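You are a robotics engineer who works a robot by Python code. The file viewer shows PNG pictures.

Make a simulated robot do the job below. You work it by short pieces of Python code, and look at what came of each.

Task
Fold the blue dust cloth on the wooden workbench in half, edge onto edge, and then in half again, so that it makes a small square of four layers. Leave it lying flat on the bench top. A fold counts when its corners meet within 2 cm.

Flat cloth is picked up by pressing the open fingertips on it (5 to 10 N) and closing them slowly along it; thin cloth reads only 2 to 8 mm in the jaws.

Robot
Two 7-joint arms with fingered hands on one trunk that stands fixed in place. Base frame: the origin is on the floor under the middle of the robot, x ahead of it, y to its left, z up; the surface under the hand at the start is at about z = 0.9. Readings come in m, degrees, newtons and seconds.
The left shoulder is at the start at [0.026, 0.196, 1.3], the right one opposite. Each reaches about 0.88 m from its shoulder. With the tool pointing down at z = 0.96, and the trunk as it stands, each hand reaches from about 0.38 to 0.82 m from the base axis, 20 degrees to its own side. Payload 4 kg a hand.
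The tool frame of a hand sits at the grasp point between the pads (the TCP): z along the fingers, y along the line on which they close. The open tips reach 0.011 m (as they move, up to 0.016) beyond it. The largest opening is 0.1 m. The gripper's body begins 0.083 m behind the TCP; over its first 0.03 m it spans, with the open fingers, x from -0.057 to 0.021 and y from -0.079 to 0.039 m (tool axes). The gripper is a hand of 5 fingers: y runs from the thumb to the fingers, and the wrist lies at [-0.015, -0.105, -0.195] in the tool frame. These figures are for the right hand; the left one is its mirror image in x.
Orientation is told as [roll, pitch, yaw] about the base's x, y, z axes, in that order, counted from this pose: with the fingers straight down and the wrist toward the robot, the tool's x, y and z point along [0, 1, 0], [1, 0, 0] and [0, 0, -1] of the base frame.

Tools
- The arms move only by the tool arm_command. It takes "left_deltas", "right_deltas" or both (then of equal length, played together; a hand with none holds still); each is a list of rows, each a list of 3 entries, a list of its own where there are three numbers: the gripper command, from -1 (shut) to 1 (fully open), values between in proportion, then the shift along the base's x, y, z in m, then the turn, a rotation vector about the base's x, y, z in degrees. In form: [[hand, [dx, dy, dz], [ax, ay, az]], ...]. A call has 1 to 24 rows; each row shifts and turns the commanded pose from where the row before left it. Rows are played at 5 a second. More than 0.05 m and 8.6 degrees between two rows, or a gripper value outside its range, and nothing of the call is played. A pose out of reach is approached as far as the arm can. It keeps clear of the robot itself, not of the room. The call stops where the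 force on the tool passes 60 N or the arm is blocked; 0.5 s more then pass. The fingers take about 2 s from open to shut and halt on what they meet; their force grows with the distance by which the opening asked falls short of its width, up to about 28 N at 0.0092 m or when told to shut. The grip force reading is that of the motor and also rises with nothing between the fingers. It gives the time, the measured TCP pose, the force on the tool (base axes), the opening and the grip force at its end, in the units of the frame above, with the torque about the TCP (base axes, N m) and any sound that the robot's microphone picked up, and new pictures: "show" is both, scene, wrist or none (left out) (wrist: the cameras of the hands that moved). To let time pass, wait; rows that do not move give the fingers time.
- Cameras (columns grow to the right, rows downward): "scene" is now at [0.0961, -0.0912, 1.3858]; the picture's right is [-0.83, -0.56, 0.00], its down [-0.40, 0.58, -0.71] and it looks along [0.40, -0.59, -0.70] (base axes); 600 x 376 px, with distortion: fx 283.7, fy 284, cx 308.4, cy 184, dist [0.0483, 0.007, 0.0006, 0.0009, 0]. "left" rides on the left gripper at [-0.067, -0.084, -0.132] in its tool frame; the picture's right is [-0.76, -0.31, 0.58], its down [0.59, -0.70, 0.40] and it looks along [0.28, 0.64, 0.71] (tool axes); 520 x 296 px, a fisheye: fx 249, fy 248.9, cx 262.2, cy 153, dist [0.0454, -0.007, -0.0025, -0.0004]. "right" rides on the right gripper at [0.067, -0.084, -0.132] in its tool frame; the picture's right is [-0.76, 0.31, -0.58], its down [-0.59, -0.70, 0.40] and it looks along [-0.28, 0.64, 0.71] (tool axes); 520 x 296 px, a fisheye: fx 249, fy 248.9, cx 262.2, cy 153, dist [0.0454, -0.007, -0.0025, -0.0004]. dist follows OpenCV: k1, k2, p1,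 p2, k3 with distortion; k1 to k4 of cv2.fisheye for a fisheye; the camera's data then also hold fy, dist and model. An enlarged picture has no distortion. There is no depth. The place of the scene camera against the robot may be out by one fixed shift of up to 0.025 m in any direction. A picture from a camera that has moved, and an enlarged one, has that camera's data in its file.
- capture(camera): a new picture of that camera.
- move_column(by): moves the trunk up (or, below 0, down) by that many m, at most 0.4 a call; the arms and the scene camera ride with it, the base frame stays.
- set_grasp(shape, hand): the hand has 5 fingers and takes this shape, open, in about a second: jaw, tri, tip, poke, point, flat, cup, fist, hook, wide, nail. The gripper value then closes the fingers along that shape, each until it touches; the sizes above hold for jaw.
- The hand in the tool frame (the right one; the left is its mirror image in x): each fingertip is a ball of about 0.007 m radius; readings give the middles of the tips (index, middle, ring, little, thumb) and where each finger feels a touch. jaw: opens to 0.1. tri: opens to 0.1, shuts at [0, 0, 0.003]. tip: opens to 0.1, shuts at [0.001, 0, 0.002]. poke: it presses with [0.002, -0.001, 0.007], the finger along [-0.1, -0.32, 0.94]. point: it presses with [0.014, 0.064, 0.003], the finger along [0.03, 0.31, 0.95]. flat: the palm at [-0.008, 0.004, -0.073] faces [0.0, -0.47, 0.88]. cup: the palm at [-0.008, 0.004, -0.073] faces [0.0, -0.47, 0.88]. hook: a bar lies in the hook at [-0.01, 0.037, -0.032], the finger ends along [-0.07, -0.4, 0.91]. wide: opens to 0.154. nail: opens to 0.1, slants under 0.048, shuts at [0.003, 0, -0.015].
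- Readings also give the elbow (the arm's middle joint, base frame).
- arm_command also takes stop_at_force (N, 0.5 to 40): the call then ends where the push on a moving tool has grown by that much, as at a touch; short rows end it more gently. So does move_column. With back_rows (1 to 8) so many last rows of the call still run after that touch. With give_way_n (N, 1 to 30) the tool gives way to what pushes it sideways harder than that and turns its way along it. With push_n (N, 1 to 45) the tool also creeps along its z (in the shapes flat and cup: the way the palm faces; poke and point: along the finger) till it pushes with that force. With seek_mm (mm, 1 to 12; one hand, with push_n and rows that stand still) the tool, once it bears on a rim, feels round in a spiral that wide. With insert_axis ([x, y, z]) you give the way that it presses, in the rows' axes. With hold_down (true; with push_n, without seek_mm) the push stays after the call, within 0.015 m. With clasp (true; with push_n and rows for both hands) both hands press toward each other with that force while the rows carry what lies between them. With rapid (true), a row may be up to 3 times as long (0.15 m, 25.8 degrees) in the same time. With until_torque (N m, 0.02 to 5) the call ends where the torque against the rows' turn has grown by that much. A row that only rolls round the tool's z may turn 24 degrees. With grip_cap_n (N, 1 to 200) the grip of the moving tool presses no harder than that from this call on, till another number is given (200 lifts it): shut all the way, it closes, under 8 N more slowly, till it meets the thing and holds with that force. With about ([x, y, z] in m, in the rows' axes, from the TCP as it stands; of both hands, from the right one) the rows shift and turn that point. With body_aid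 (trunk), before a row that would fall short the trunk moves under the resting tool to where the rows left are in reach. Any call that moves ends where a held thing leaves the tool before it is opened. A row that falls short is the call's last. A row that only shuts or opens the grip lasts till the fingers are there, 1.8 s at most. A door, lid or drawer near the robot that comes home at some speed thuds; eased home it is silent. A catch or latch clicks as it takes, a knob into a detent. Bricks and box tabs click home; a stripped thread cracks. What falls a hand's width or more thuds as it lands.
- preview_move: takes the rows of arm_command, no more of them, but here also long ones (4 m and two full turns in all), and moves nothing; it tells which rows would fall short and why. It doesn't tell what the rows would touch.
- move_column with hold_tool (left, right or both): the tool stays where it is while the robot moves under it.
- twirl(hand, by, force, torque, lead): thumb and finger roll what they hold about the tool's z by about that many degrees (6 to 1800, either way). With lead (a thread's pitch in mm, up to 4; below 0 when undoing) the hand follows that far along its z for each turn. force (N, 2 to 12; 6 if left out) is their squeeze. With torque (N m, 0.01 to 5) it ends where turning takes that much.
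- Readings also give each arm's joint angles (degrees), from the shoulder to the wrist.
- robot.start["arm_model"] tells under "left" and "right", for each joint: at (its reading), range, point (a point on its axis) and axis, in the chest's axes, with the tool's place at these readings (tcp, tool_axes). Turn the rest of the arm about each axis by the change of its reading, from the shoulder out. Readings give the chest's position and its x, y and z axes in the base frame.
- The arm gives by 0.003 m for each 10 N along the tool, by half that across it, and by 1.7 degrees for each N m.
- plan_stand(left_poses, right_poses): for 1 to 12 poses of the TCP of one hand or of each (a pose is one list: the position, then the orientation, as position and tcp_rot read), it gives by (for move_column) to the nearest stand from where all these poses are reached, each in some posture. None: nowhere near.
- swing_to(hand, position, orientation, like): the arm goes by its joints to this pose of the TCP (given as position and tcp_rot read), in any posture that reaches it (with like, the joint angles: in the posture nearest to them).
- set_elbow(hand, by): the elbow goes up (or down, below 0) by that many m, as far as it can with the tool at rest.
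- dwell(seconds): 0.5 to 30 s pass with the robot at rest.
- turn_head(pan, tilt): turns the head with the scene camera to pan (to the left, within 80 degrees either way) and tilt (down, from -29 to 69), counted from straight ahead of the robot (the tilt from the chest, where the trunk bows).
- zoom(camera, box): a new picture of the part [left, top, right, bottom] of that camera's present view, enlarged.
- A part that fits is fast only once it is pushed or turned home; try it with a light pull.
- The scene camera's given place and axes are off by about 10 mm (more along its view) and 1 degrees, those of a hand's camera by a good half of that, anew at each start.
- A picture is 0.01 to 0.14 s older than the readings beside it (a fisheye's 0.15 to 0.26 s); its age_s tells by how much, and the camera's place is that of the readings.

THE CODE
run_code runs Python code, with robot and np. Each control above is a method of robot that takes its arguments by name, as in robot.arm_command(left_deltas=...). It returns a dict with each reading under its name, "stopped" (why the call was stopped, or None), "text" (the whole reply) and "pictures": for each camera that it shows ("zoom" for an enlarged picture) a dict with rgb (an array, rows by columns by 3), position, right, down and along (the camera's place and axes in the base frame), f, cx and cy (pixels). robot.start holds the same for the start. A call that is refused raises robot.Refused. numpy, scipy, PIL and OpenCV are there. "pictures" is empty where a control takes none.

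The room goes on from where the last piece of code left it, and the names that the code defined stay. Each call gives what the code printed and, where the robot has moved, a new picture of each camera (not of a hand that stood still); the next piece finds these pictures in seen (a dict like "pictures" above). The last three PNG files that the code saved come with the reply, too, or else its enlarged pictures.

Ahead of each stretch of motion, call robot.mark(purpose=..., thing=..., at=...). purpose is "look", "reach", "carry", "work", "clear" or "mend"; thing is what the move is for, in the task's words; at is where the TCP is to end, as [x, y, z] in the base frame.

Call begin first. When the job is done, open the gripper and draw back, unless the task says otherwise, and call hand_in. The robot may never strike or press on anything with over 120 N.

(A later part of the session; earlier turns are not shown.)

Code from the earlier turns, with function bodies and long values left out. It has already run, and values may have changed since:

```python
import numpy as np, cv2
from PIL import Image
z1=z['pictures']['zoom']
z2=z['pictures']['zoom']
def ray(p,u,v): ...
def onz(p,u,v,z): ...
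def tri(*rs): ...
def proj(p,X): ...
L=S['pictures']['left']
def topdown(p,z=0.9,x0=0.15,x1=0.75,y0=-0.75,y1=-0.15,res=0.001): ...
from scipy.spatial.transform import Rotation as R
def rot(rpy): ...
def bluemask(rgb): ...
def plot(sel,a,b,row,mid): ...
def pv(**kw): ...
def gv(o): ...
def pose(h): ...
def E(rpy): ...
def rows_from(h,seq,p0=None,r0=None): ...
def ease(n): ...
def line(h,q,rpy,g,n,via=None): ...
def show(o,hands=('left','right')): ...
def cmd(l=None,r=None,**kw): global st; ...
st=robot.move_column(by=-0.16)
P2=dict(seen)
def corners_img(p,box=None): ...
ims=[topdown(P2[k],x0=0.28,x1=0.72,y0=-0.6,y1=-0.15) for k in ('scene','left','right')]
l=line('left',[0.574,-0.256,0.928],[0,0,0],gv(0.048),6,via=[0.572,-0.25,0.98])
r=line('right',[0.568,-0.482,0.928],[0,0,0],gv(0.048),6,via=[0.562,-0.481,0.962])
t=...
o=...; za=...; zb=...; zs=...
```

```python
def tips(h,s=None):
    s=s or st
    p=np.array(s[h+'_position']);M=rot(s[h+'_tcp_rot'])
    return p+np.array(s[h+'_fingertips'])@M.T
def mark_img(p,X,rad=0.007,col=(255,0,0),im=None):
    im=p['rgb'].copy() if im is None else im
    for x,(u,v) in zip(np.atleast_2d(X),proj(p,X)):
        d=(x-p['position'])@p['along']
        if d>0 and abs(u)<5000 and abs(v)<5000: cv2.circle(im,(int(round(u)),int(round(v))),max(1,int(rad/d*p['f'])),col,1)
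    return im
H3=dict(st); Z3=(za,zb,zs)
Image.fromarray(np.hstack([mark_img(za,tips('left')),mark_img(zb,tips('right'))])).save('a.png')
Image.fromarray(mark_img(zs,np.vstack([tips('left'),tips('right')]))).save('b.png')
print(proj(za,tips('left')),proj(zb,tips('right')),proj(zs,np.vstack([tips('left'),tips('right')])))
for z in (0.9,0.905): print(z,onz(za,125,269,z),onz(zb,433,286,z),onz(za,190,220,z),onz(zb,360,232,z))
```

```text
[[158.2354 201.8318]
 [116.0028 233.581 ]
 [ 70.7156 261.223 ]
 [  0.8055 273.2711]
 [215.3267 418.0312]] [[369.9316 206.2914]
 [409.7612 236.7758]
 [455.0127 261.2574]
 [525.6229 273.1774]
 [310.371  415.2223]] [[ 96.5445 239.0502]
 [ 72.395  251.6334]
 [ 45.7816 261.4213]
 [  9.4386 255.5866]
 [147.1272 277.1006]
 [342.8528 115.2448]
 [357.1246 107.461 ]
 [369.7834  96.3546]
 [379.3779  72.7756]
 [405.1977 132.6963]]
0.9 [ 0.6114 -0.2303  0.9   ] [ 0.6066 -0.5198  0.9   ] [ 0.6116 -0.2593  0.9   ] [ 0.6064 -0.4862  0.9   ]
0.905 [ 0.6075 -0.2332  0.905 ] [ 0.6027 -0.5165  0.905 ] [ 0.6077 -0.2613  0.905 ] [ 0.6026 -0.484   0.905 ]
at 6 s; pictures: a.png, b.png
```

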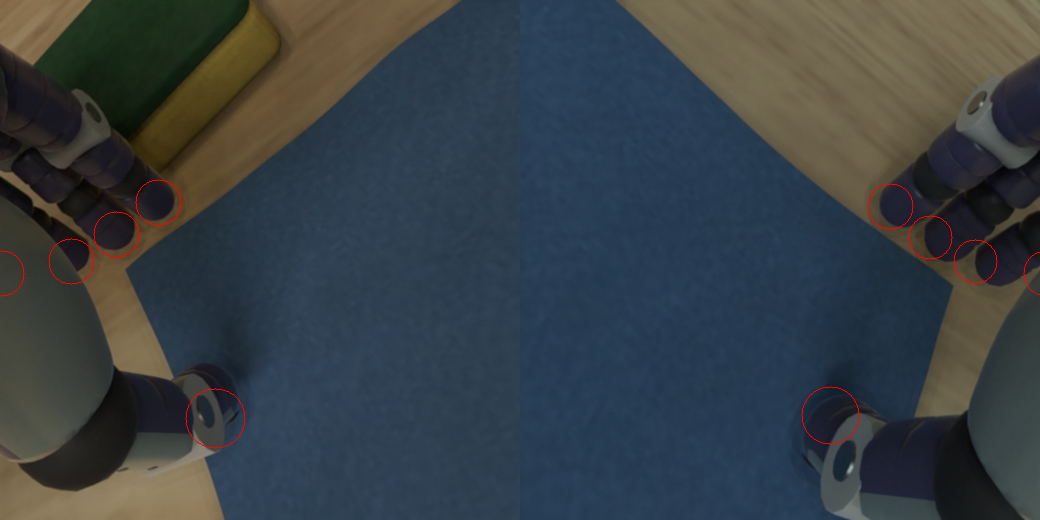

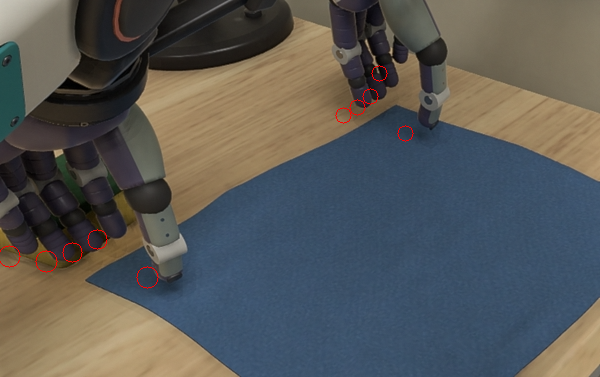

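```python
from scipy.optimize import least_squares
def fix(p,c):
    M=np.stack([p['right'],p['down'],p['along']],1)
    q=dict(p); q['position']=p['position']+M@c[:3]
    M2=M@R.from_rotvec(c[3:6]).as_matrix(); q['right'],q['down'],q['along']=M2.T
    return q
zs2=None
# (camera, picture, point id or xyz, pixel, sigma px)
zL1=dict(P2['left']); 
OBS=[('scene',z1,'A',(87,188),1),('scene',z1,'B',(276,50),1),('scene',z1,'C',(463,142),1),('scene',z1,'D',(290,343),1),
('right',z2,'A',(305,79),1),('right',z2,'C',(391,406),1),('right',z2,'D',(103,237),1),('left',L,'A',(463,168),1),
('left',P2['left'],'A',(323,168),1),('left',P2['left'],'B',(505,28),1.5),('right',P2['right'],'A',(79,11),1.5),
('scene',P2['scene'],'A',(131,154),1),('scene',P2['scene'],'B',(248,90),1),('scene',P2['scene'],'C',(357,131),1),('scene',P2['scene'],'D',(254,235),1),
('left',za,'A',(125,269),2),('right',zb,'B',(433,286),2),('scene',zs,'A',(85,280),1.5),('scene',zs,'B',(396,105),1.5),('left',seen['left'],'B',(485,9),1.5)]
tl,tr=tips('left'),tips('right')
OBS+=[('left',za,tl[0],(152,198),5),('left',za,tl[1],(112,227),5),('right',zb,tr[0],(383,204),5),('right',zb,tr[1],(427,238),6),('right',zb,tr[2],(478,263),8),
('scene',zs,tl[0],(116,228),3),('scene',zs,tl[1],(92,241),3),('scene',zs,tl[2],(63,251),3),('scene',zs,tl[4],(167,270),4),('scene',zs,tr[0],(363,99),3),('scene',zs,tr[1],(378,92),3),('scene',zs,tr[4],(428,121),3)]
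CI={'scene':0,'left':1,'right':2}
def solve(OBS,zprior=(0.9,0.01)):
    def res(x):
        r=[]
        for cam,p,X,uv,s in OBS:
            if isinstance(X,str): i='ABCD'.index(X); X=np.array([x[18+2*i],x[19+2*i],x[26]])
            r+=list((proj(fix(p,x[6*CI[cam]:6*CI[cam]+6]),X)[0]-uv)/s)
        sig=np.array([.015]*3+[.017]*3+([.004]*3+[.01]*3)*2)
        return np.r_[r,x[:18]/sig,(x[26]-zprior[0])/zprior[1]]
    x0=np.r_[np.zeros(18),.612,-.225,.605,-.513,.32,-.51,.32,-.22,.9]
    return least_squares(res,x0)
sol=solve(OBS); x=sol.x
CAL={k:x[6*i:6*i+6] for k,i in CI.items()}
print(CAL,x[18:26].reshape(4,2),x[26]); print(np.round(sol.fun,1))
print(tl,tr)
```

```text
{'scene': array([-0.0192,  0.0042,  0.0164, -0.0049, -0.0049,  0.0078]), 'left': array([-0.0012,  0.0004, -0.0103, -0.0019,  0.0132, -0.0001]), 'right': array([-0.0046, -0.0002,  0.012 , -0.0078,  0.0046,  0.0014])} [[ 0.606  -0.2325]
 [ 0.6009 -0.5116]
 [ 0.3189 -0.5029]
 [ 0.3221 -0.2226]] 0.9032299940136223
[-0.2 -0.4  0.4  0.8  0.3 -0.7 -0.1 -0.2  0.1  0.3 -0.3 -0.1  0.3  0.1
  0.2  0.8 -1.   0.6 -0.1 -0.9  0.3  0.3 -0.5  0.3 -0.9  0.1 -0.2  0.7
  0.1  1.   0.1 -0.2 -0.2 -0.1  0.6 -0.6  0.   0.2  0.8 -0.9  0.5 -0.
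  0.4  0.2  0.2  0.  -0.1 -0.3 -0.5 -0.1 -0.3  0.1 -0.5  0.1  0.2  0.1
  0.4 -0.9 -0.   0.7 -0.3  0.4 -0.  -1.  -1.3  0.3  1.1 -0.3 -0.3  0.5
 -0.3  0.1 -2.6 -0.2  1.3 -0.  -1.1 -0.1  3.  -0.8  0.5  0.1  0.3]
[[ 0.605  -0.2623  0.9246]
 [ 0.6051 -0.2456  0.9247]
 [ 0.6051 -0.2291  0.9273]
 [ 0.6061 -0.2136  0.9411]
 [ 0.5415 -0.256   0.9257]] [[ 0.5994 -0.4762  0.922 ]
 [ 0.5993 -0.4923  0.9221]
 [ 0.6001 -0.5086  0.925 ]
 [ 0.6016 -0.5249  0.9388]
 [ 0.5362 -0.4817  0.9233]]
at 6 s; pictures: none, as the robot has not moved
```

```python
g=gv(0.048)
l=line('left',[0.5685,-0.261,0.917],[0,0,0],g,2)
r=line('right',[0.564,-0.486,0.917],[0,0,0],g,2)
o=cmd(l,r,stop_at_force=4)
hold=lambda g,n:[[g,[0,0,0],[0,0,0]] for _ in range(n)]
robot.mark(purpose='reach',thing='far corners of the blue dust cloth',at=[0.564,-0.486,0.912])
o=cmd(hold(g,4),hold(g,4),push_n=7)
print(o['text'])
za=robot.zoom(camera='left',box=[200,110,360,270])['pictures']['zoom']
zb=robot.zoom(camera='right',box=[160,110,320,270])['pictures']['zoom']
zs=robot.zoom(camera='scene',box=[110,50,310,190])['pictures']['zoom']
```

```text
t 7.5 stopped None
left [0.5686, -0.2594, 0.9171] [-0.4, -0.2, 0.0] F [-0.7, 0.5, 0.2] gap 0.0483 grip 0.1 q [82.9, -19.2, -76.9, 59.4, 34.9, -87.9, 73.8] elb [0.3556, 0.0567, 1.0738]
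right [0.5634, -0.4854, 0.919] [0.0, 0.1, 0.0] F [0.0, 0.2, 0.4] gap 0.0481 grip 0.0 q [-33.1, 141.6, -15.2, 89.8, 27.6, 13.0, 112.5] elb [0.2371, -0.4137, 1.3257]
t 8.5 stopped None
left [0.5692, -0.2589, 0.9119] [-0.5, -0.2, 0.0] F [0.6, 0.1, 6.7] gap 0.0484 grip 0.1 q [82.4, -19.1, -77.0, 59.3, 34.5, -87.5, 73.9] elb [0.3582, 0.06, 1.0679]
right [0.5648, -0.4847, 0.9125] [-0.1, 0.0, 0.0] F [-0.6, -0.9, 7.1] gap 0.0485 grip 0.0 q [-34.0, 141.1, -14.5, 89.5, 27.6, 12.4, 112.2] elb [0.2361, -0.4161, 1.3212]
time_s: 8.5
left_position: [0.5692, -0.2589, 0.9119]
left_tcp_rot: [-0.5, -0.2, 0.0]
left_contact_force: [0.6, 0.1, 6.7]
left_mean force: [0.49, -0.11, 3.31]
left_wrist_torque: [0.02, 0.14, 0.01]
left_finger_gap: 0.0484
left_grip_force: 0.1
left_shape: jaw
left_fingertips: [[-0.006, 0.0315, 0.0036], [0.0112, 0.0321, 0.0039], [0.0272, 0.0316, 0.0009], [0.0427, 0.0326, -0.0128], [-0.0002, -0.0305, 0.0032]]
left_joint angles: [82.4, -19.1, -77.0, 59.3, 34.5, -87.5, 73.9]
left_elbow: [0.3582, 0.06, 1.0679]
right_position: [0.5648, -0.4847, 0.9125]
right_tcp_rot: [-0.1, 0.0, 0.0]
right_contact_force: [-0.6, -0.9, 7.1]
right_mean force: [-0.14, -0.32, 2.25]
right_wrist_torque: [0.0, 0.2, -0.02]
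right_finger_gap: 0.0485
right_grip_force: 0.0
right_shape: jaw
right_fingertips: [[0.0055, 0.0312, 0.0044], [-0.0106, 0.0311, 0.0043], [-0.0269, 0.0319, 0.0014], [-0.0432, 0.0334, -0.0124], [0.0, -0.032, 0.0033]]
right_joint angles: [-34.0, 141.1, -14.5, 89.5, 27.6, 12.4, 112.2]
right_elbow: [0.2361, -0.4161, 1.3212]
left joints allow a turn about the tool's z of: [100.0, -10.0]
right joints allow a turn about the tool's z of: [10.0, -80.0]
trunk travel left (down, up): [-0.337, 0.41]
chest position: [0.0288, 0.001, 1.1392]
chest axes: [[0.9954, 0.0, -0.0953], [0.0, 1.0, -0.0004], [0.0953, 0.0004, 0.9954]]
head pan, tilt: [-55.8, 44.7]
at 9 s; pictures: scene, right, left, 074_zoom.png, 075_zoom.png, 076_zoom.png
```

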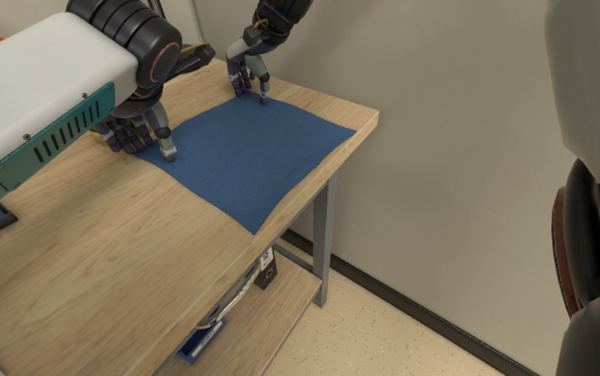

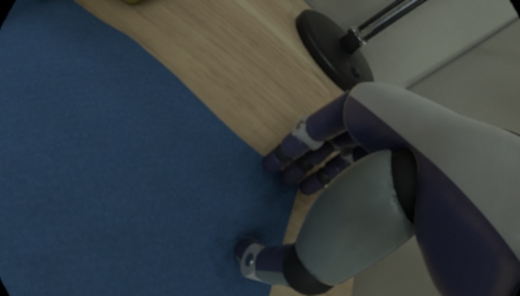

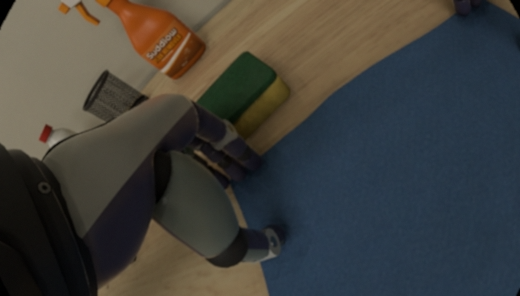

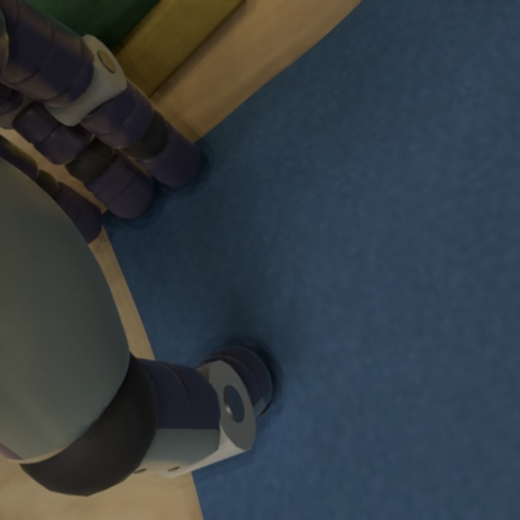

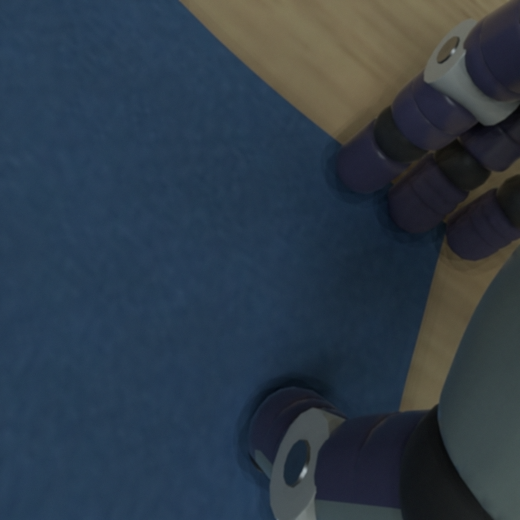

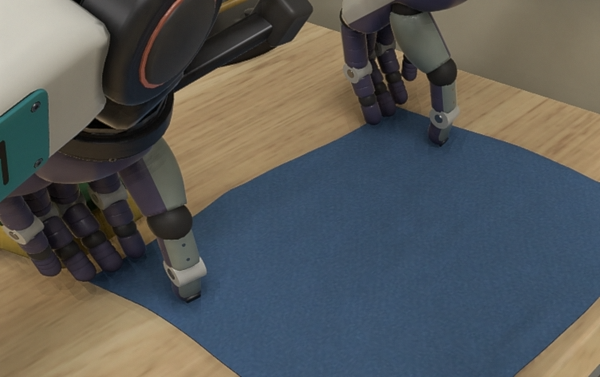

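```python
robot.mark(purpose='work',thing='pinch up the far corners of the blue dust cloth',at=[0.564,-0.486,0.912])
l=[[g,[0,0,0],[0,0.5,0]],[g,[0,0,0],[0,0.5,0]],[g,[0,0,0],[0,0,0]]]
r=[[g,[0,0,0],[0,0.7,0]],[g,[0,0,0],[0,0.7,0]],[g,[0,0,0],[0,0,0]]]
o=cmd(l,r,push_n=8)
print(o['left_wrist_torque'],o['right_wrist_torque'])
print([k for k in o.keys()])
```

```text
t 9.6 stopped None
left [0.5696, -0.2597, 0.9129] [-0.4, 0.5, -0.2] F [2.1, -0.8, 7.2] gap 0.0485 grip 0.1 q [82.5, -19.4, -76.6, 58.4, 35.1, -87.4, 73.1] elb [0.356, 0.0547, 1.0722]
right [0.5663, -0.4842, 0.912] [-0.5, 0.6, -0.1] F [-0.1, -1.1, 9.0] gap 0.0434 grip 0.1 q [-34.7, 142.1, -14.7, 89.0, 27.8, 12.9, 112.7] elb [0.243, -0.4145, 1.3205]
[0.02, 0.04, -0.01] [-0.07, -0.27, 0.01]
['stopped', 'text', 'time_s', 'left_position', 'left_tcp_rot', 'left_contact_force', 'left_wrist_torque', 'left_finger_gap', 'left_grip_force', 'left_shape', 'left_fingertips', 'left_joint angles', 'left_elbow', 'right_position', 'right_tcp_rot', 'right_contact_force', 'right_wrist_torque', 'right_finger_gap', 'right_grip_force', 'right_shape', 'right_fingertips', 'right_joint angles', 'right_elbow', "left joints allow a turn about the tool's z of", "right joints allow a turn about the tool's z of", 'trunk travel left (down, up)', 'chest position', 'chest axes', 'head pan, tilt', 'pictures']
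at 10 s; pictures: scene, right
```

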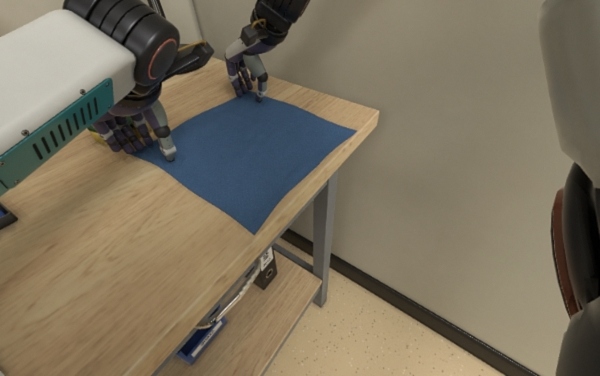

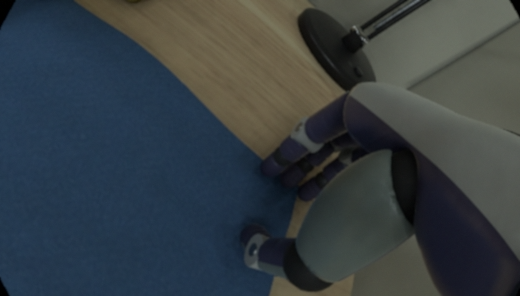

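```python
ops=[0.043,0.038,0.033,0.028,0.023]
l=[[gv(a),[0,0,0],[0,0,0]] for a in ops]
r=[[gv(a),[0,0,0],[0,-0.3 if i==0 else 0,0]] for i,a in enumerate(ops)]
o=cmd(l,r,push_n=8)
print(o['left_wrist_torque'],o['right_wrist_torque'],o['left_fingertips'],o['right_fingertips'])
def look3(box=[110,50,310,190]):
    global za,zb,zs
    za=robot.zoom(camera='left',box=[190,110,370,290])['pictures']['zoom']
    zb=robot.zoom(camera='right',box=[150,110,330,290])['pictures']['zoom']
    zs=robot.zoom(camera='scene',box=box)['pictures']['zoom']
look3()
```

```text
t 12.1 stopped None
left [0.5681, -0.2595, 0.9114] [-0.4, 0.5, -0.1] F [-0.2, 0.4, 8.8] gap 0.0263 grip 6.9 q [82.4, -19.4, -76.6, 58.5, 35.0, -87.5, 73.1] elb [0.3565, 0.0536, 1.0709]
right [0.5653, -0.4841, 0.9121] [-0.3, 0.5, 0.0] F [0.0, 0.7, 9.4] gap 0.0245 grip 0.0 q [-34.5, 141.9, -14.7, 89.1, 27.9, 13.0, 112.6] elb [0.2413, -0.4177, 1.32]
[0.02, -0.05, 0.04] [-0.07, 0.03, 0.0] [[-0.0063, 0.0207, 0.0043], [0.0111, 0.0172, 0.0033], [0.0263, 0.0188, 0.001], [0.0432, 0.0205, -0.0115], [0.0004, -0.0188, 0.0015]] [[0.0059, 0.0227, 0.0035], [-0.0118, 0.0164, 0.003], [-0.0265, 0.0184, 0.0006], [-0.0428, 0.0214, -0.0111], [0.0001, -0.0196, 0.0028]]
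at 12 s; pictures: scene, right, left, 081_zoom.png, 082_zoom.png, 083_zoom.png
```

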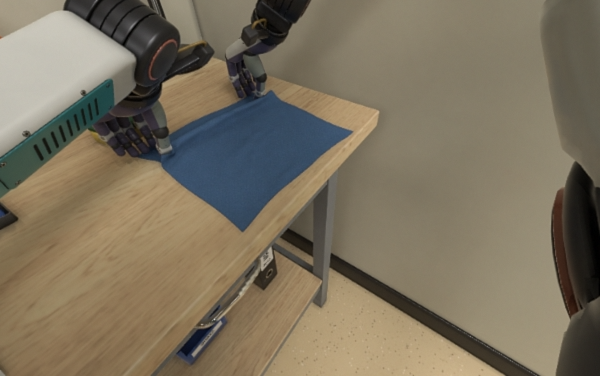

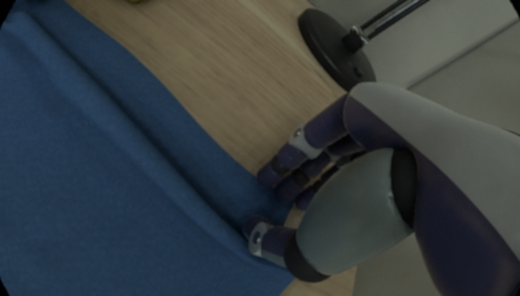

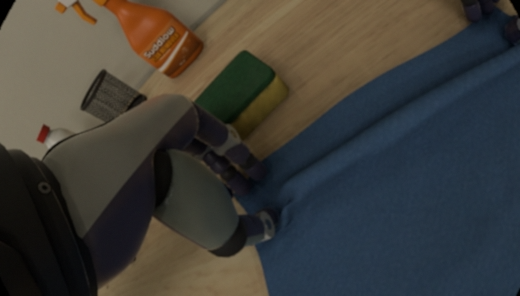

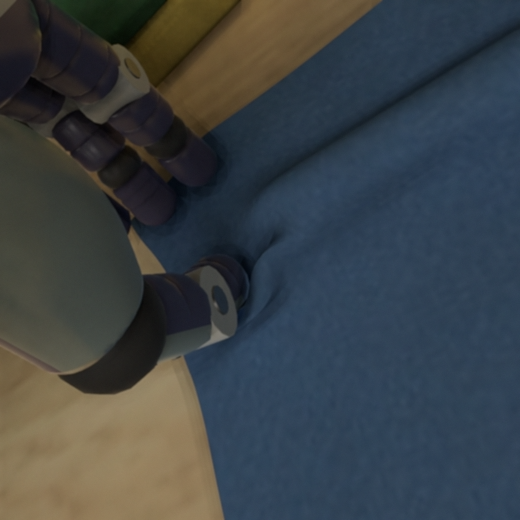

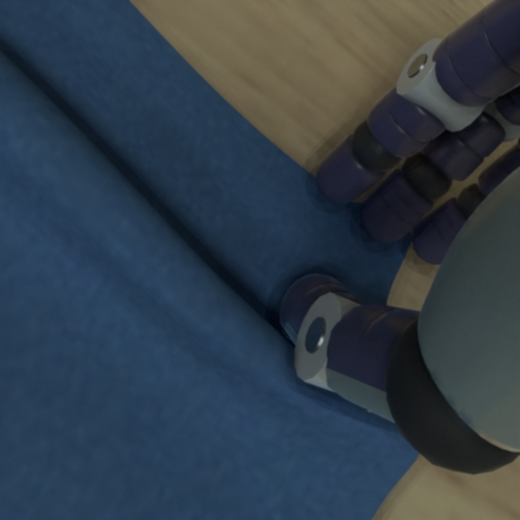

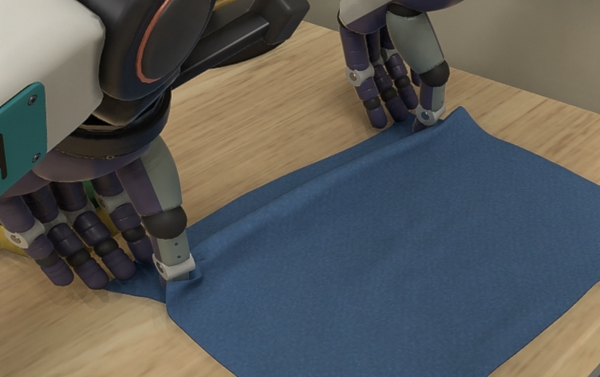

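```python
ZT=0.9025
def F(p,cam): return fix(p,CAL[cam])
def td3(x0=0.28,x1=0.68,y0=-0.6,y1=-0.15,z=ZT,res=0.001,cams=('scene','left','right')):
    return np.hstack([topdown(F(seen[k],k),z=z,x0=x0,x1=x1,y0=y0,y1=y1,res=res) for k in cams])
Image.fromarray(td3()).save('td.png')
a=robot.zoom(camera='scene',box=[225,65,305,125])['pictures']['zoom']
b=robot.zoom(camera='scene',box=[125,120,215,190])['pictures']['zoom']
Image.fromarray(a['rgb']).save('a.png');Image.fromarray(b['rgb']).save('b.png')
print(tips('left'),tips('right'))
```

```text
[[ 0.5888 -0.2659  0.907 ]
 [ 0.5853 -0.2485  0.9079]
 [ 0.5869 -0.2332  0.9101]
 [ 0.5888 -0.2163  0.9224]
 [ 0.5493 -0.2591  0.9101]] [[ 0.588  -0.4782  0.9084]
 [ 0.5817 -0.4959  0.909 ]
 [ 0.5837 -0.5106  0.9115]
 [ 0.5868 -0.5268  0.9232]
 [ 0.5457 -0.484   0.9095]]
at 12 s; pictures: td.png, a.png, b.png
```

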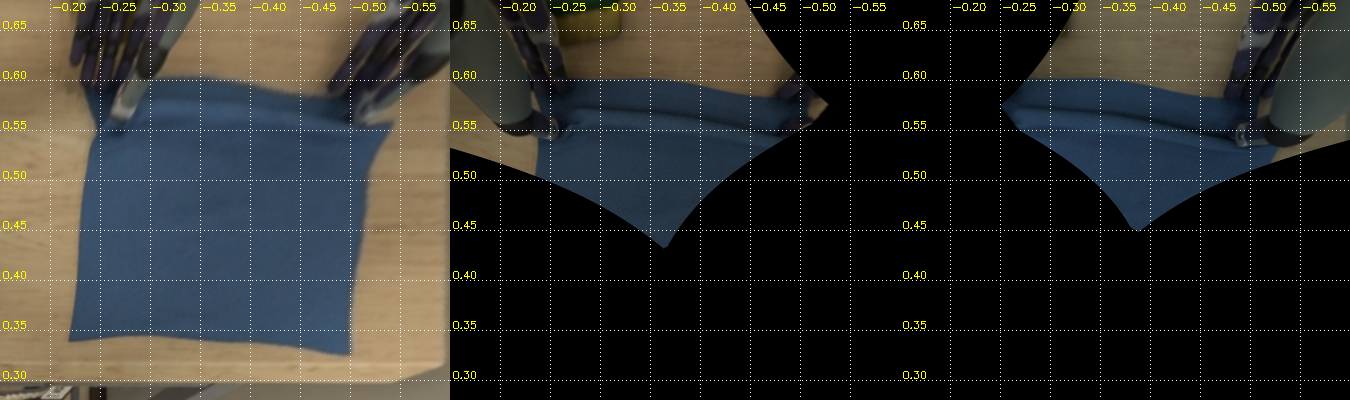

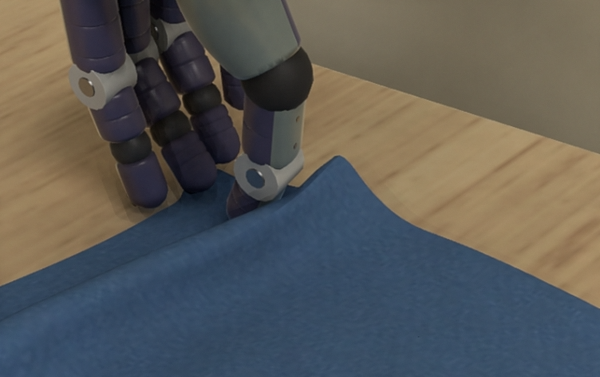

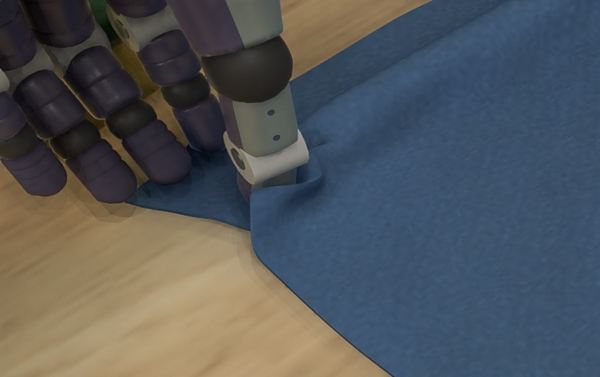

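```python
ops=[0.018,0.013,0.008,0.004,0.0,0.0,0.0]
l=[[gv(a),[0,0,0],[0,0,0]] for a in ops]
o=cmd(l,[list(x) for x in l],push_n=7)
print(o['left_wrist_torque'],o['right_wrist_torque'],o['left_fingertips'],o['right_fingertips'])
print(o['text'])
look3()
```

```text
t 14.0 stopped None
left [0.5679, -0.2577, 0.911] [-0.4, 0.4, -0.1] F [0.2, 0.5, 5.0] gap 0.0 grip 27.6 q [82.3, -19.3, -76.6, 58.6, 34.9, -87.5, 73.2] elb [0.357, 0.0551, 1.0728]
right [0.5655, -0.4845, 0.9135] [-0.3, 0.8, 0.0] F [-1.4, -0.3, 10.8] gap 0.0 grip 0.1 q [-34.4, 142.2, -15.0, 89.0, 27.9, 13.4, 112.8] elb [0.2414, -0.4121, 1.3233]
[-0.06, -0.07, 0.02] [-0.03, 0.08, 0.02] [[-0.0117, 0.0122, 0.0028], [0.0106, -0.0003, -0.0001], [0.0267, 0.0062, 0.0016], [0.0432, 0.008, -0.0119], [-0.0027, 0.0073, -0.0057]] [[0.0064, 0.0095, 0.0029], [-0.0109, 0.0027, 0.0057], [-0.0273, 0.0003, -0.0006], [-0.0431, 0.0067, -0.0115], [0.0001, -0.0072, 0.0041]]
time_s: 14.0
left_position: [0.5679, -0.2577, 0.911]
left_tcp_rot: [-0.4, 0.4, -0.1]
left_contact_force: [0.2, 0.5, 5.0]
left_mean force: [0.01, 0.35, 6.57]
left_wrist_torque: [-0.06, -0.07, 0.02]
left_finger_gap: 0.0
left_grip_force: 27.6
left_shape: jaw
left_fingertips: [[-0.0117, 0.0122, 0.0028], [0.0106, -0.0003, -0.0001], [0.0267, 0.0062, 0.0016], [0.0432, 0.008, -0.0119], [-0.0027, 0.0073, -0.0057]]
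left_joint angles: [82.3, -19.3, -76.6, 58.6, 34.9, -87.5, 73.2]
left_elbow: [0.357, 0.0551, 1.0728]
right_position: [0.5655, -0.4845, 0.9135]
right_tcp_rot: [-0.3, 0.8, 0.0]
right_contact_force: [-1.4, -0.3, 10.8]
right_mean force: [-0.81, 0.17, 8.0]
right_wrist_torque: [-0.03, 0.08, 0.02]
right_finger_gap: 0.0
right_grip_force: 0.1
right_shape: jaw
right_fingertips: [[0.0064, 0.0095, 0.0029], [-0.0109, 0.0027, 0.0057], [-0.0273, 0.0003, -0.0006], [-0.0431, 0.0067, -0.0115], [0.0001, -0.0072, 0.0041]]
right_touch: [-, -, -, -, [0.0002, -0.0074, 0.0102]]
right_joint angles: [-34.4, 142.2, -15.0, 89.0, 27.9, 13.4, 112.8]
right_elbow: [0.2414, -0.4121, 1.3233]
left joints allow a turn about the tool's z of: [100.0, -10.0]
right joints allow a turn about the tool's z of: [10.0, -70.0]
trunk travel left (down, up): [-0.337, 0.41]
chest position: [0.0284, 0.0014, 1.139]
chest axes: [[0.9955, -0.0001, -0.0951], [0.0, 1.0, -0.0008], [0.0951, 0.0008, 0.9955]]
head pan, tilt: [-55.8, 44.7]
at 14 s; pictures: scene, right, left, 088_zoom.png, 089_zoom.png, 090_zoom.png
```

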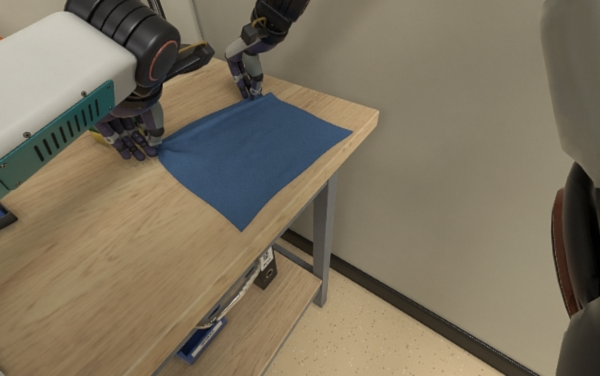

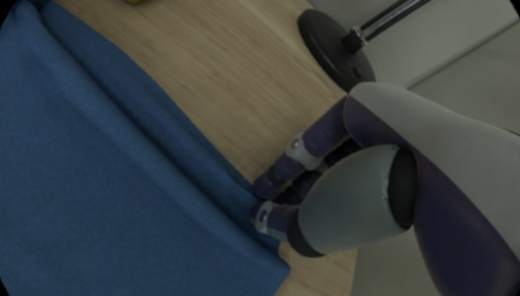

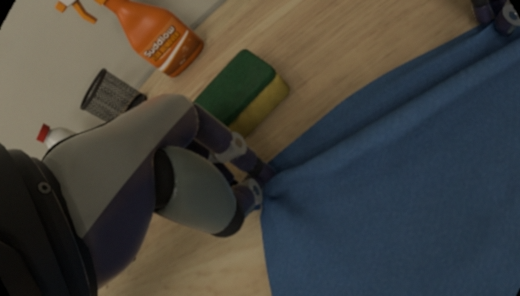

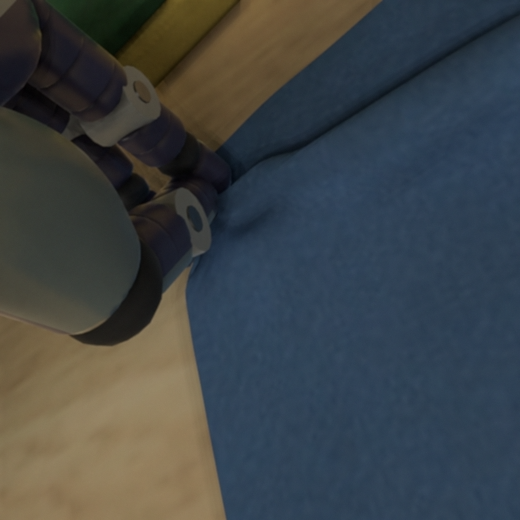

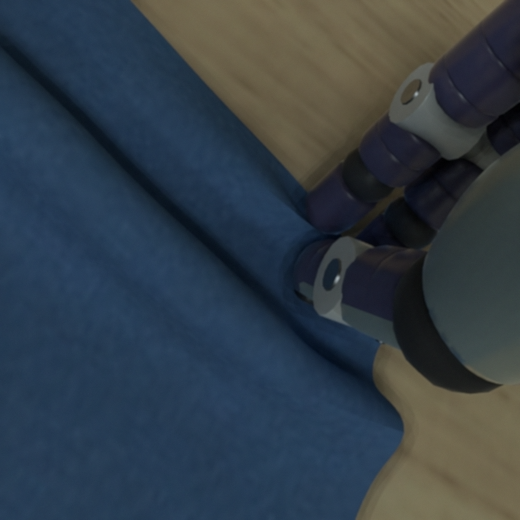

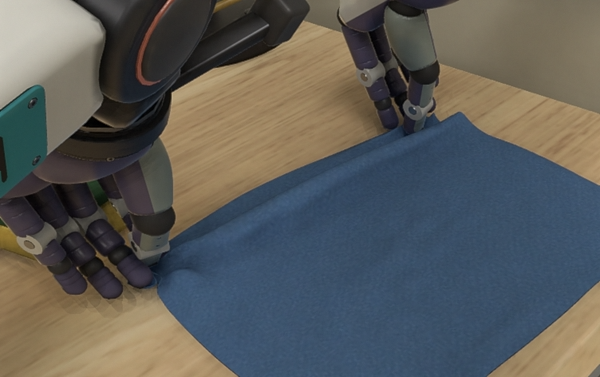

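```python
robot.mark(purpose='work',thing='lift the far edge of the blue dust cloth',at=[0.562,-0.4845,0.945])
l=[[-1,[-0.001,0,0.008],[0,0,0]] for _ in range(4)]
o=cmd(l,[list(x) for x in l])
print(o['left_fingertips'],o['right_fingertips'],o.get('left_touch'),o.get('right_touch'))
look3()
```

```text
t 16.4 stopped None
left [0.5655, -0.2586, 0.9406] [-0.4, 0.7, 0.0] F [0.0, -0.2, -0.9] gap 0.0 grip 27.8 q [88.3, -18.7, -80.0, 59.7, 42.7, -87.9, 75.5] elb [0.3642, 0.0577, 1.1061]
right [0.5594, -0.4854, 0.9395] [0.0, 0.9, -0.1] F [-0.4, 0.0, 0.3] gap 0.0 grip 28.1 q [-31.1, 144.6, -17.9, 90.2, 28.1, 15.7, 114.2] elb [0.2348, -0.4016, 1.3415]
[[-0.0071, 0.0139, 0.0039], [0.0091, -0.0043, 0.0005], [0.027, 0.0008, 0.0011], [0.0431, 0.0035, -0.013], [-0.0001, 0.0103, -0.004]] [[0.006, 0.0059, 0.0016], [-0.0103, -0.0008, 0.0043], [-0.0273, 0.0003, -0.0006], [-0.0421, 0.0024, -0.0133], [-0.0002, -0.0032, 0.0016]] None None
at 17 s; pictures: scene, right, left, 093_zoom.png, 094_zoom.png, 095_zoom.png
```

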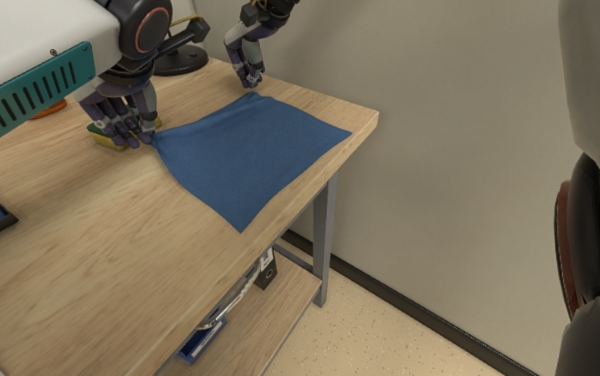

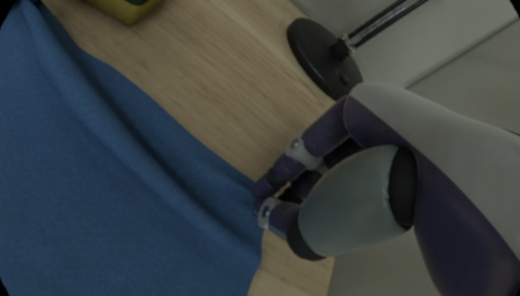

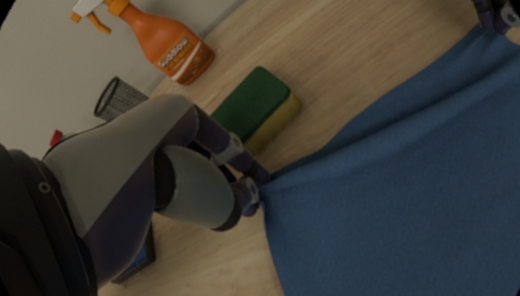

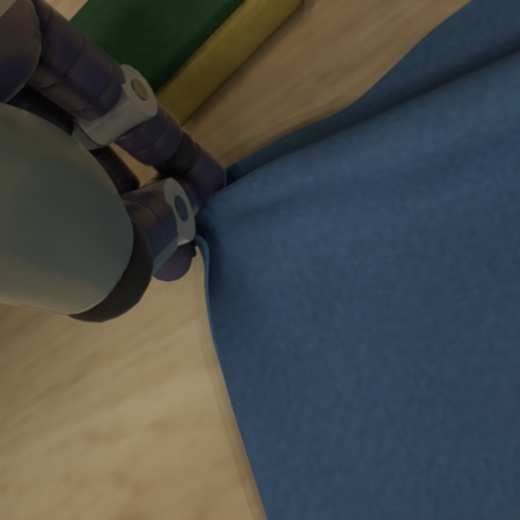

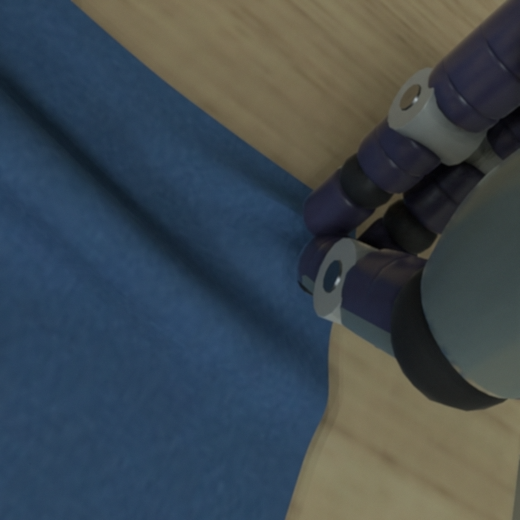

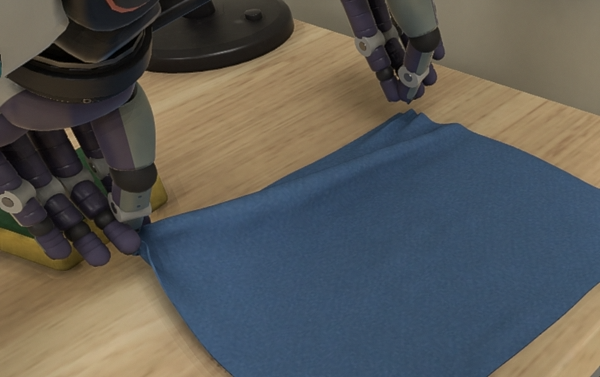

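```python
a=robot.zoom(camera='scene',box=[220,70,300,130])['pictures']['zoom']
b=robot.zoom(camera='scene',box=[120,105,200,175])['pictures']['zoom']
c=robot.zoom(camera='left',box=[420,0,520,100])['pictures']['zoom']
Image.fromarray(np.vstack([a['rgb'][:,:600],np.pad(b['rgb'],((0,0),(0,600-b['rgb'].shape[1]),(0,0)))])).save('a.png');Image.fromarray(c['rgb']).save('b.png')
Image.fromarray(td3(x0=0.45,x1=0.65,y0=-0.58,y1=-0.38,res=0.0005)).save('td.png')
```

```text
at 21 s; pictures: a.png, b.png, td.png
```

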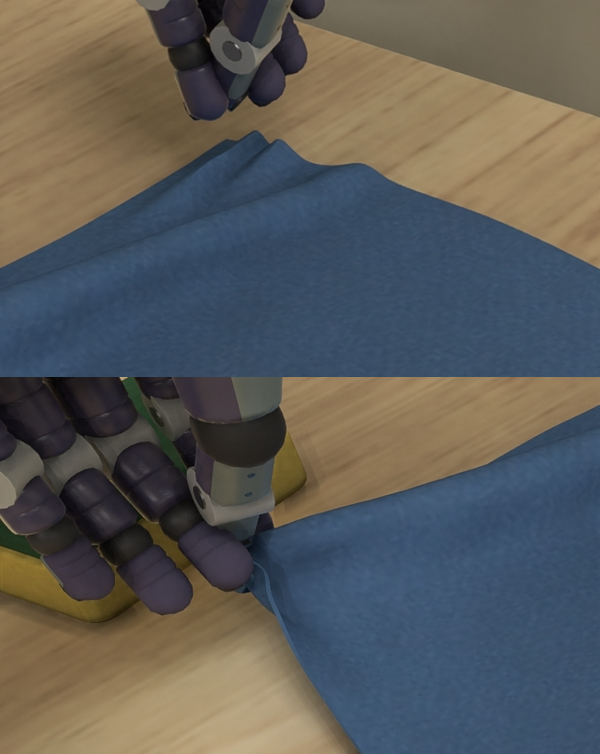

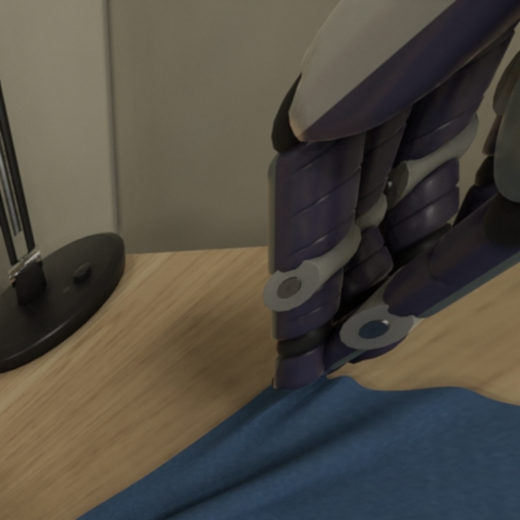

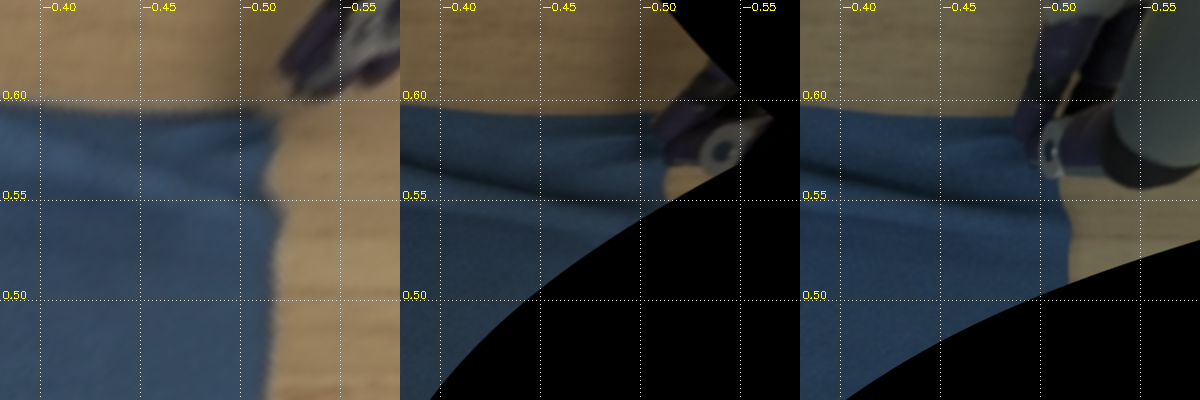

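```python
robot.mark(purpose='mend',thing='far right corner of the blue dust cloth',at=[0.551,-0.489,0.912])
g=gv(0.056)
r=line('right',[0.551,-0.489,0.936],[0,0.4,0],g,5)
r+=[[g,[0,0,-0.010],[0,0,0]],[g,[0,0,-0.009],[0,0,0]]]
o=cmd(None,r)
o=cmd(None,hold(g,4),push_n=7)
print(o['right_wrist_torque'],o['right_fingertips'],o.get('right_touch'))
look3([200,60,320,140])
```

```text
t 22.6 stopped None
right [0.5529, -0.4893, 0.916] [0.2, 0.5, 0.2] F [0.3, -0.2, 0.0] gap 0.054 grip 0.1 q [-32.1, 140.6, -16.3, 90.9, 27.5, 13.0, 111.4] elb [0.2253, -0.4219, 1.3252]
t 23.9 stopped None
right [0.5516, -0.4892, 0.9126] [0.1, 0.3, 0.0] F [-0.8, 0.6, 6.8] gap 0.0563 grip 0.0 q [-32.6, 140.0, -15.7, 90.9, 27.5, 12.2, 111.0] elb [0.2292, -0.4237, 1.3225]
[-0.03, 0.05, 0.03] [[0.0058, 0.0346, 0.0045], [-0.0113, 0.0348, 0.004], [-0.0266, 0.0359, 0.0], [-0.043, 0.0364, -0.0138], [-0.0003, -0.0352, 0.0024]] None
at 24 s; pictures: scene, right, 102_zoom.png, 103_zoom.png, 104_zoom.png
```

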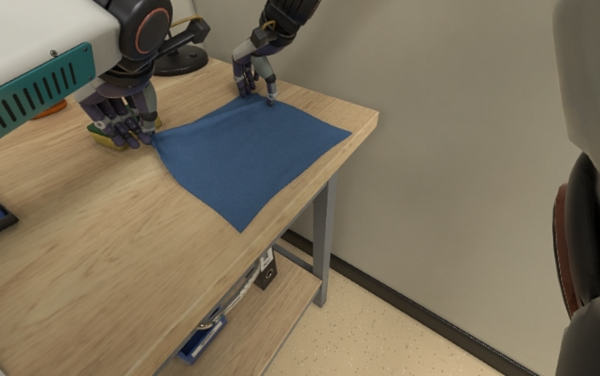

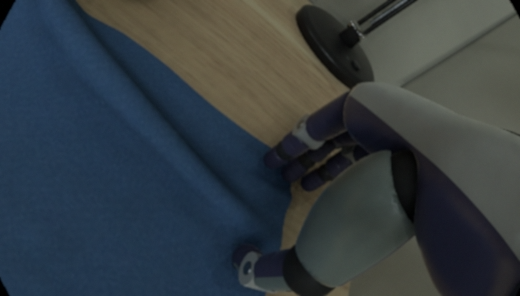

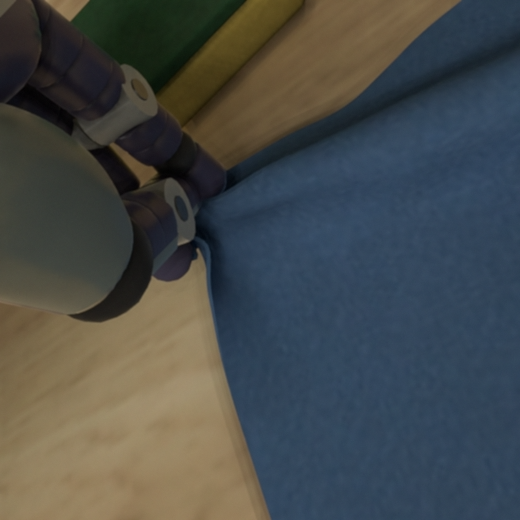

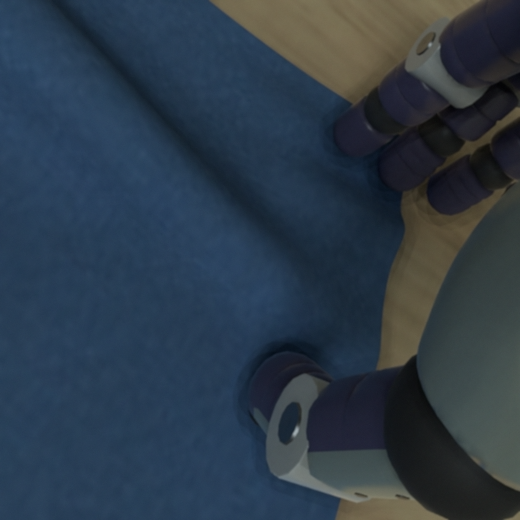

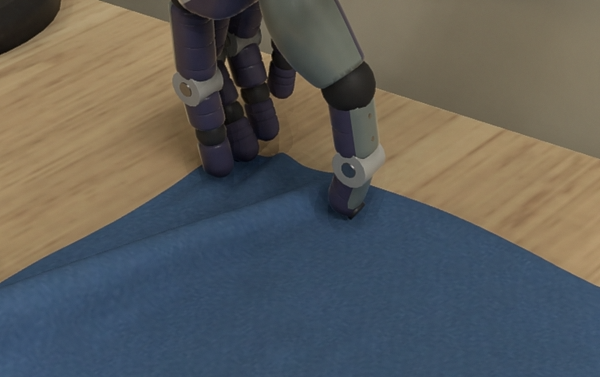

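```python
ops=np.arange(0.052,0.023,-0.004)
o=cmd(None,[[gv(a),[0,0,0],[0,0,0]] for a in ops],push_n=7)
print(o['right_wrist_torque'],o['right_fingertips'],o.get('right_touch'))
zb=robot.zoom(camera='right',box=[150,110,330,290])['pictures']['zoom']
zs=robot.zoom(camera='scene',box=[215,70,305,130])['pictures']['zoom']
```

```text
t 27.9 stopped None
right [0.5529, -0.4905, 0.9124] [0.1, 0.0, 0.0] F [1.1, 0.3, 7.4] gap 0.0211 grip 2.1 q [-32.5, 139.5, -15.3, 91.0, 27.4, 11.8, 110.6] elb [0.2309, -0.4257, 1.3241]
[-0.03, -0.11, 0.03] [[0.0058, 0.0219, 0.0036], [-0.0113, 0.0142, 0.002], [-0.0266, 0.0157, 0.0004], [-0.0434, 0.0166, -0.012], [0.0002, -0.0104, 0.0003]] None
at 28 s; pictures: scene, right, 107_zoom.png, 108_zoom.png
```

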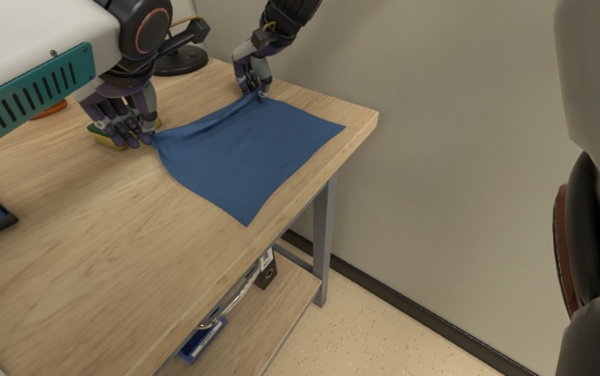

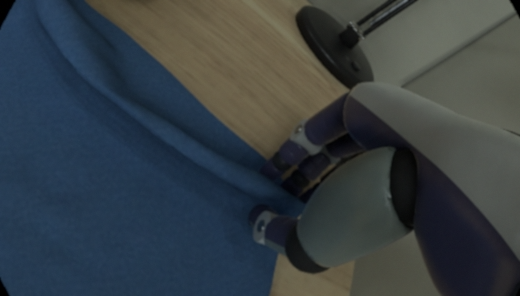

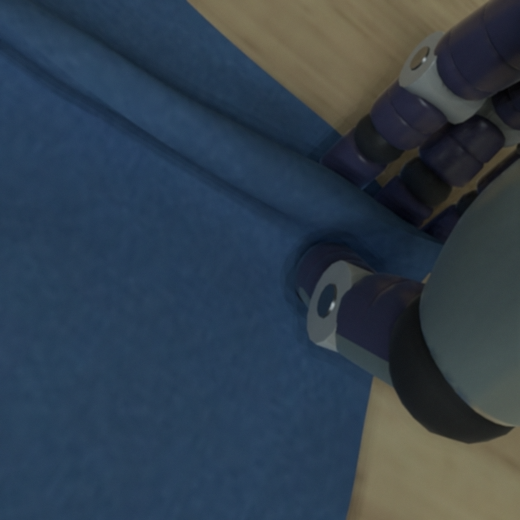

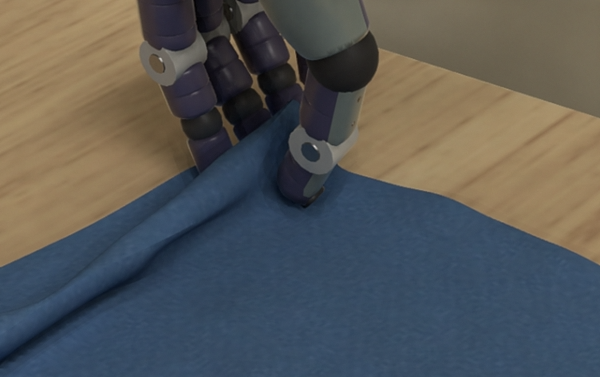

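```python
ops=[0.019,0.014,0.009,0.004,0,0,0]
o=cmd(None,[[gv(a),[0,0,0],[0,0,0]] for a in ops],push_n=5)
print(o['right_wrist_torque'],o['right_fingertips'],o.get('right_touch'))
o=cmd(None,[[-1,[0,0,0.008],[0,0,0]] for _ in range(4)])
print(o['right_wrist_torque'],o['right_fingertips'],o.get('right_touch'))
zb=robot.zoom(camera='right',box=[150,110,330,290])['pictures']['zoom']
zs=robot.zoom(camera='scene',box=[205,55,305,130])['pictures']['zoom']
Image.fromarray(zb['rgb']).save('a.png');Image.fromarray(zs['rgb']).save('b.png')
seen_=seen
now={k:robot.capture(camera=k)['pictures'][k] for k in ('scene','left','right')}
def td(now,x0=0.28,x1=0.68,y0=-0.6,y1=-0.15,z=ZT,res=0.001):
    return np.hstack([topdown(F(p,k),z=z,x0=x0,x1=x1,y0=y0,y1=y1,res=res) for k,p in now.items()])
Image.fromarray(td(now)).save('td.png')
```

```text
t 31.4 stopped None
right [0.5533, -0.4913, 0.9124] [0.0, 0.2, -0.1] F [-2.2, -1.0, 7.2] gap 0.0002 grip 29.0 q [-32.6, 139.9, -15.7, 90.9, 27.5, 12.1, 110.8] elb [0.2299, -0.4221, 1.3224]
[-0.09, -0.04, -0.02] [[0.0063, 0.0106, 0.0025], [-0.0119, 0.006, 0.0026], [-0.0271, 0.002, -0.0011], [-0.0424, 0.003, -0.013], [0.0018, 0.0001, 0.0002]] None
t 32.8 stopped None
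right [0.5527, -0.4904, 0.9399] [0.2, 0.6, 0.1] F [-0.6, 0.2, -0.5] gap 0.0002 grip 27.9 q [-29.8, 143.2, -18.6, 90.8, 28.1, 15.7, 112.7] elb [0.2253, -0.4104, 1.3412]
[0.06, 0.02, -0.02] [[0.0064, 0.0125, 0.0028], [-0.0118, 0.0029, 0.0034], [-0.0275, 0.002, 0.0002], [-0.0424, 0.003, -0.013], [0.0022, 0.0008, 0.0003]] None
at 34 s; pictures: scene, right, a.png, b.png, td.png
```

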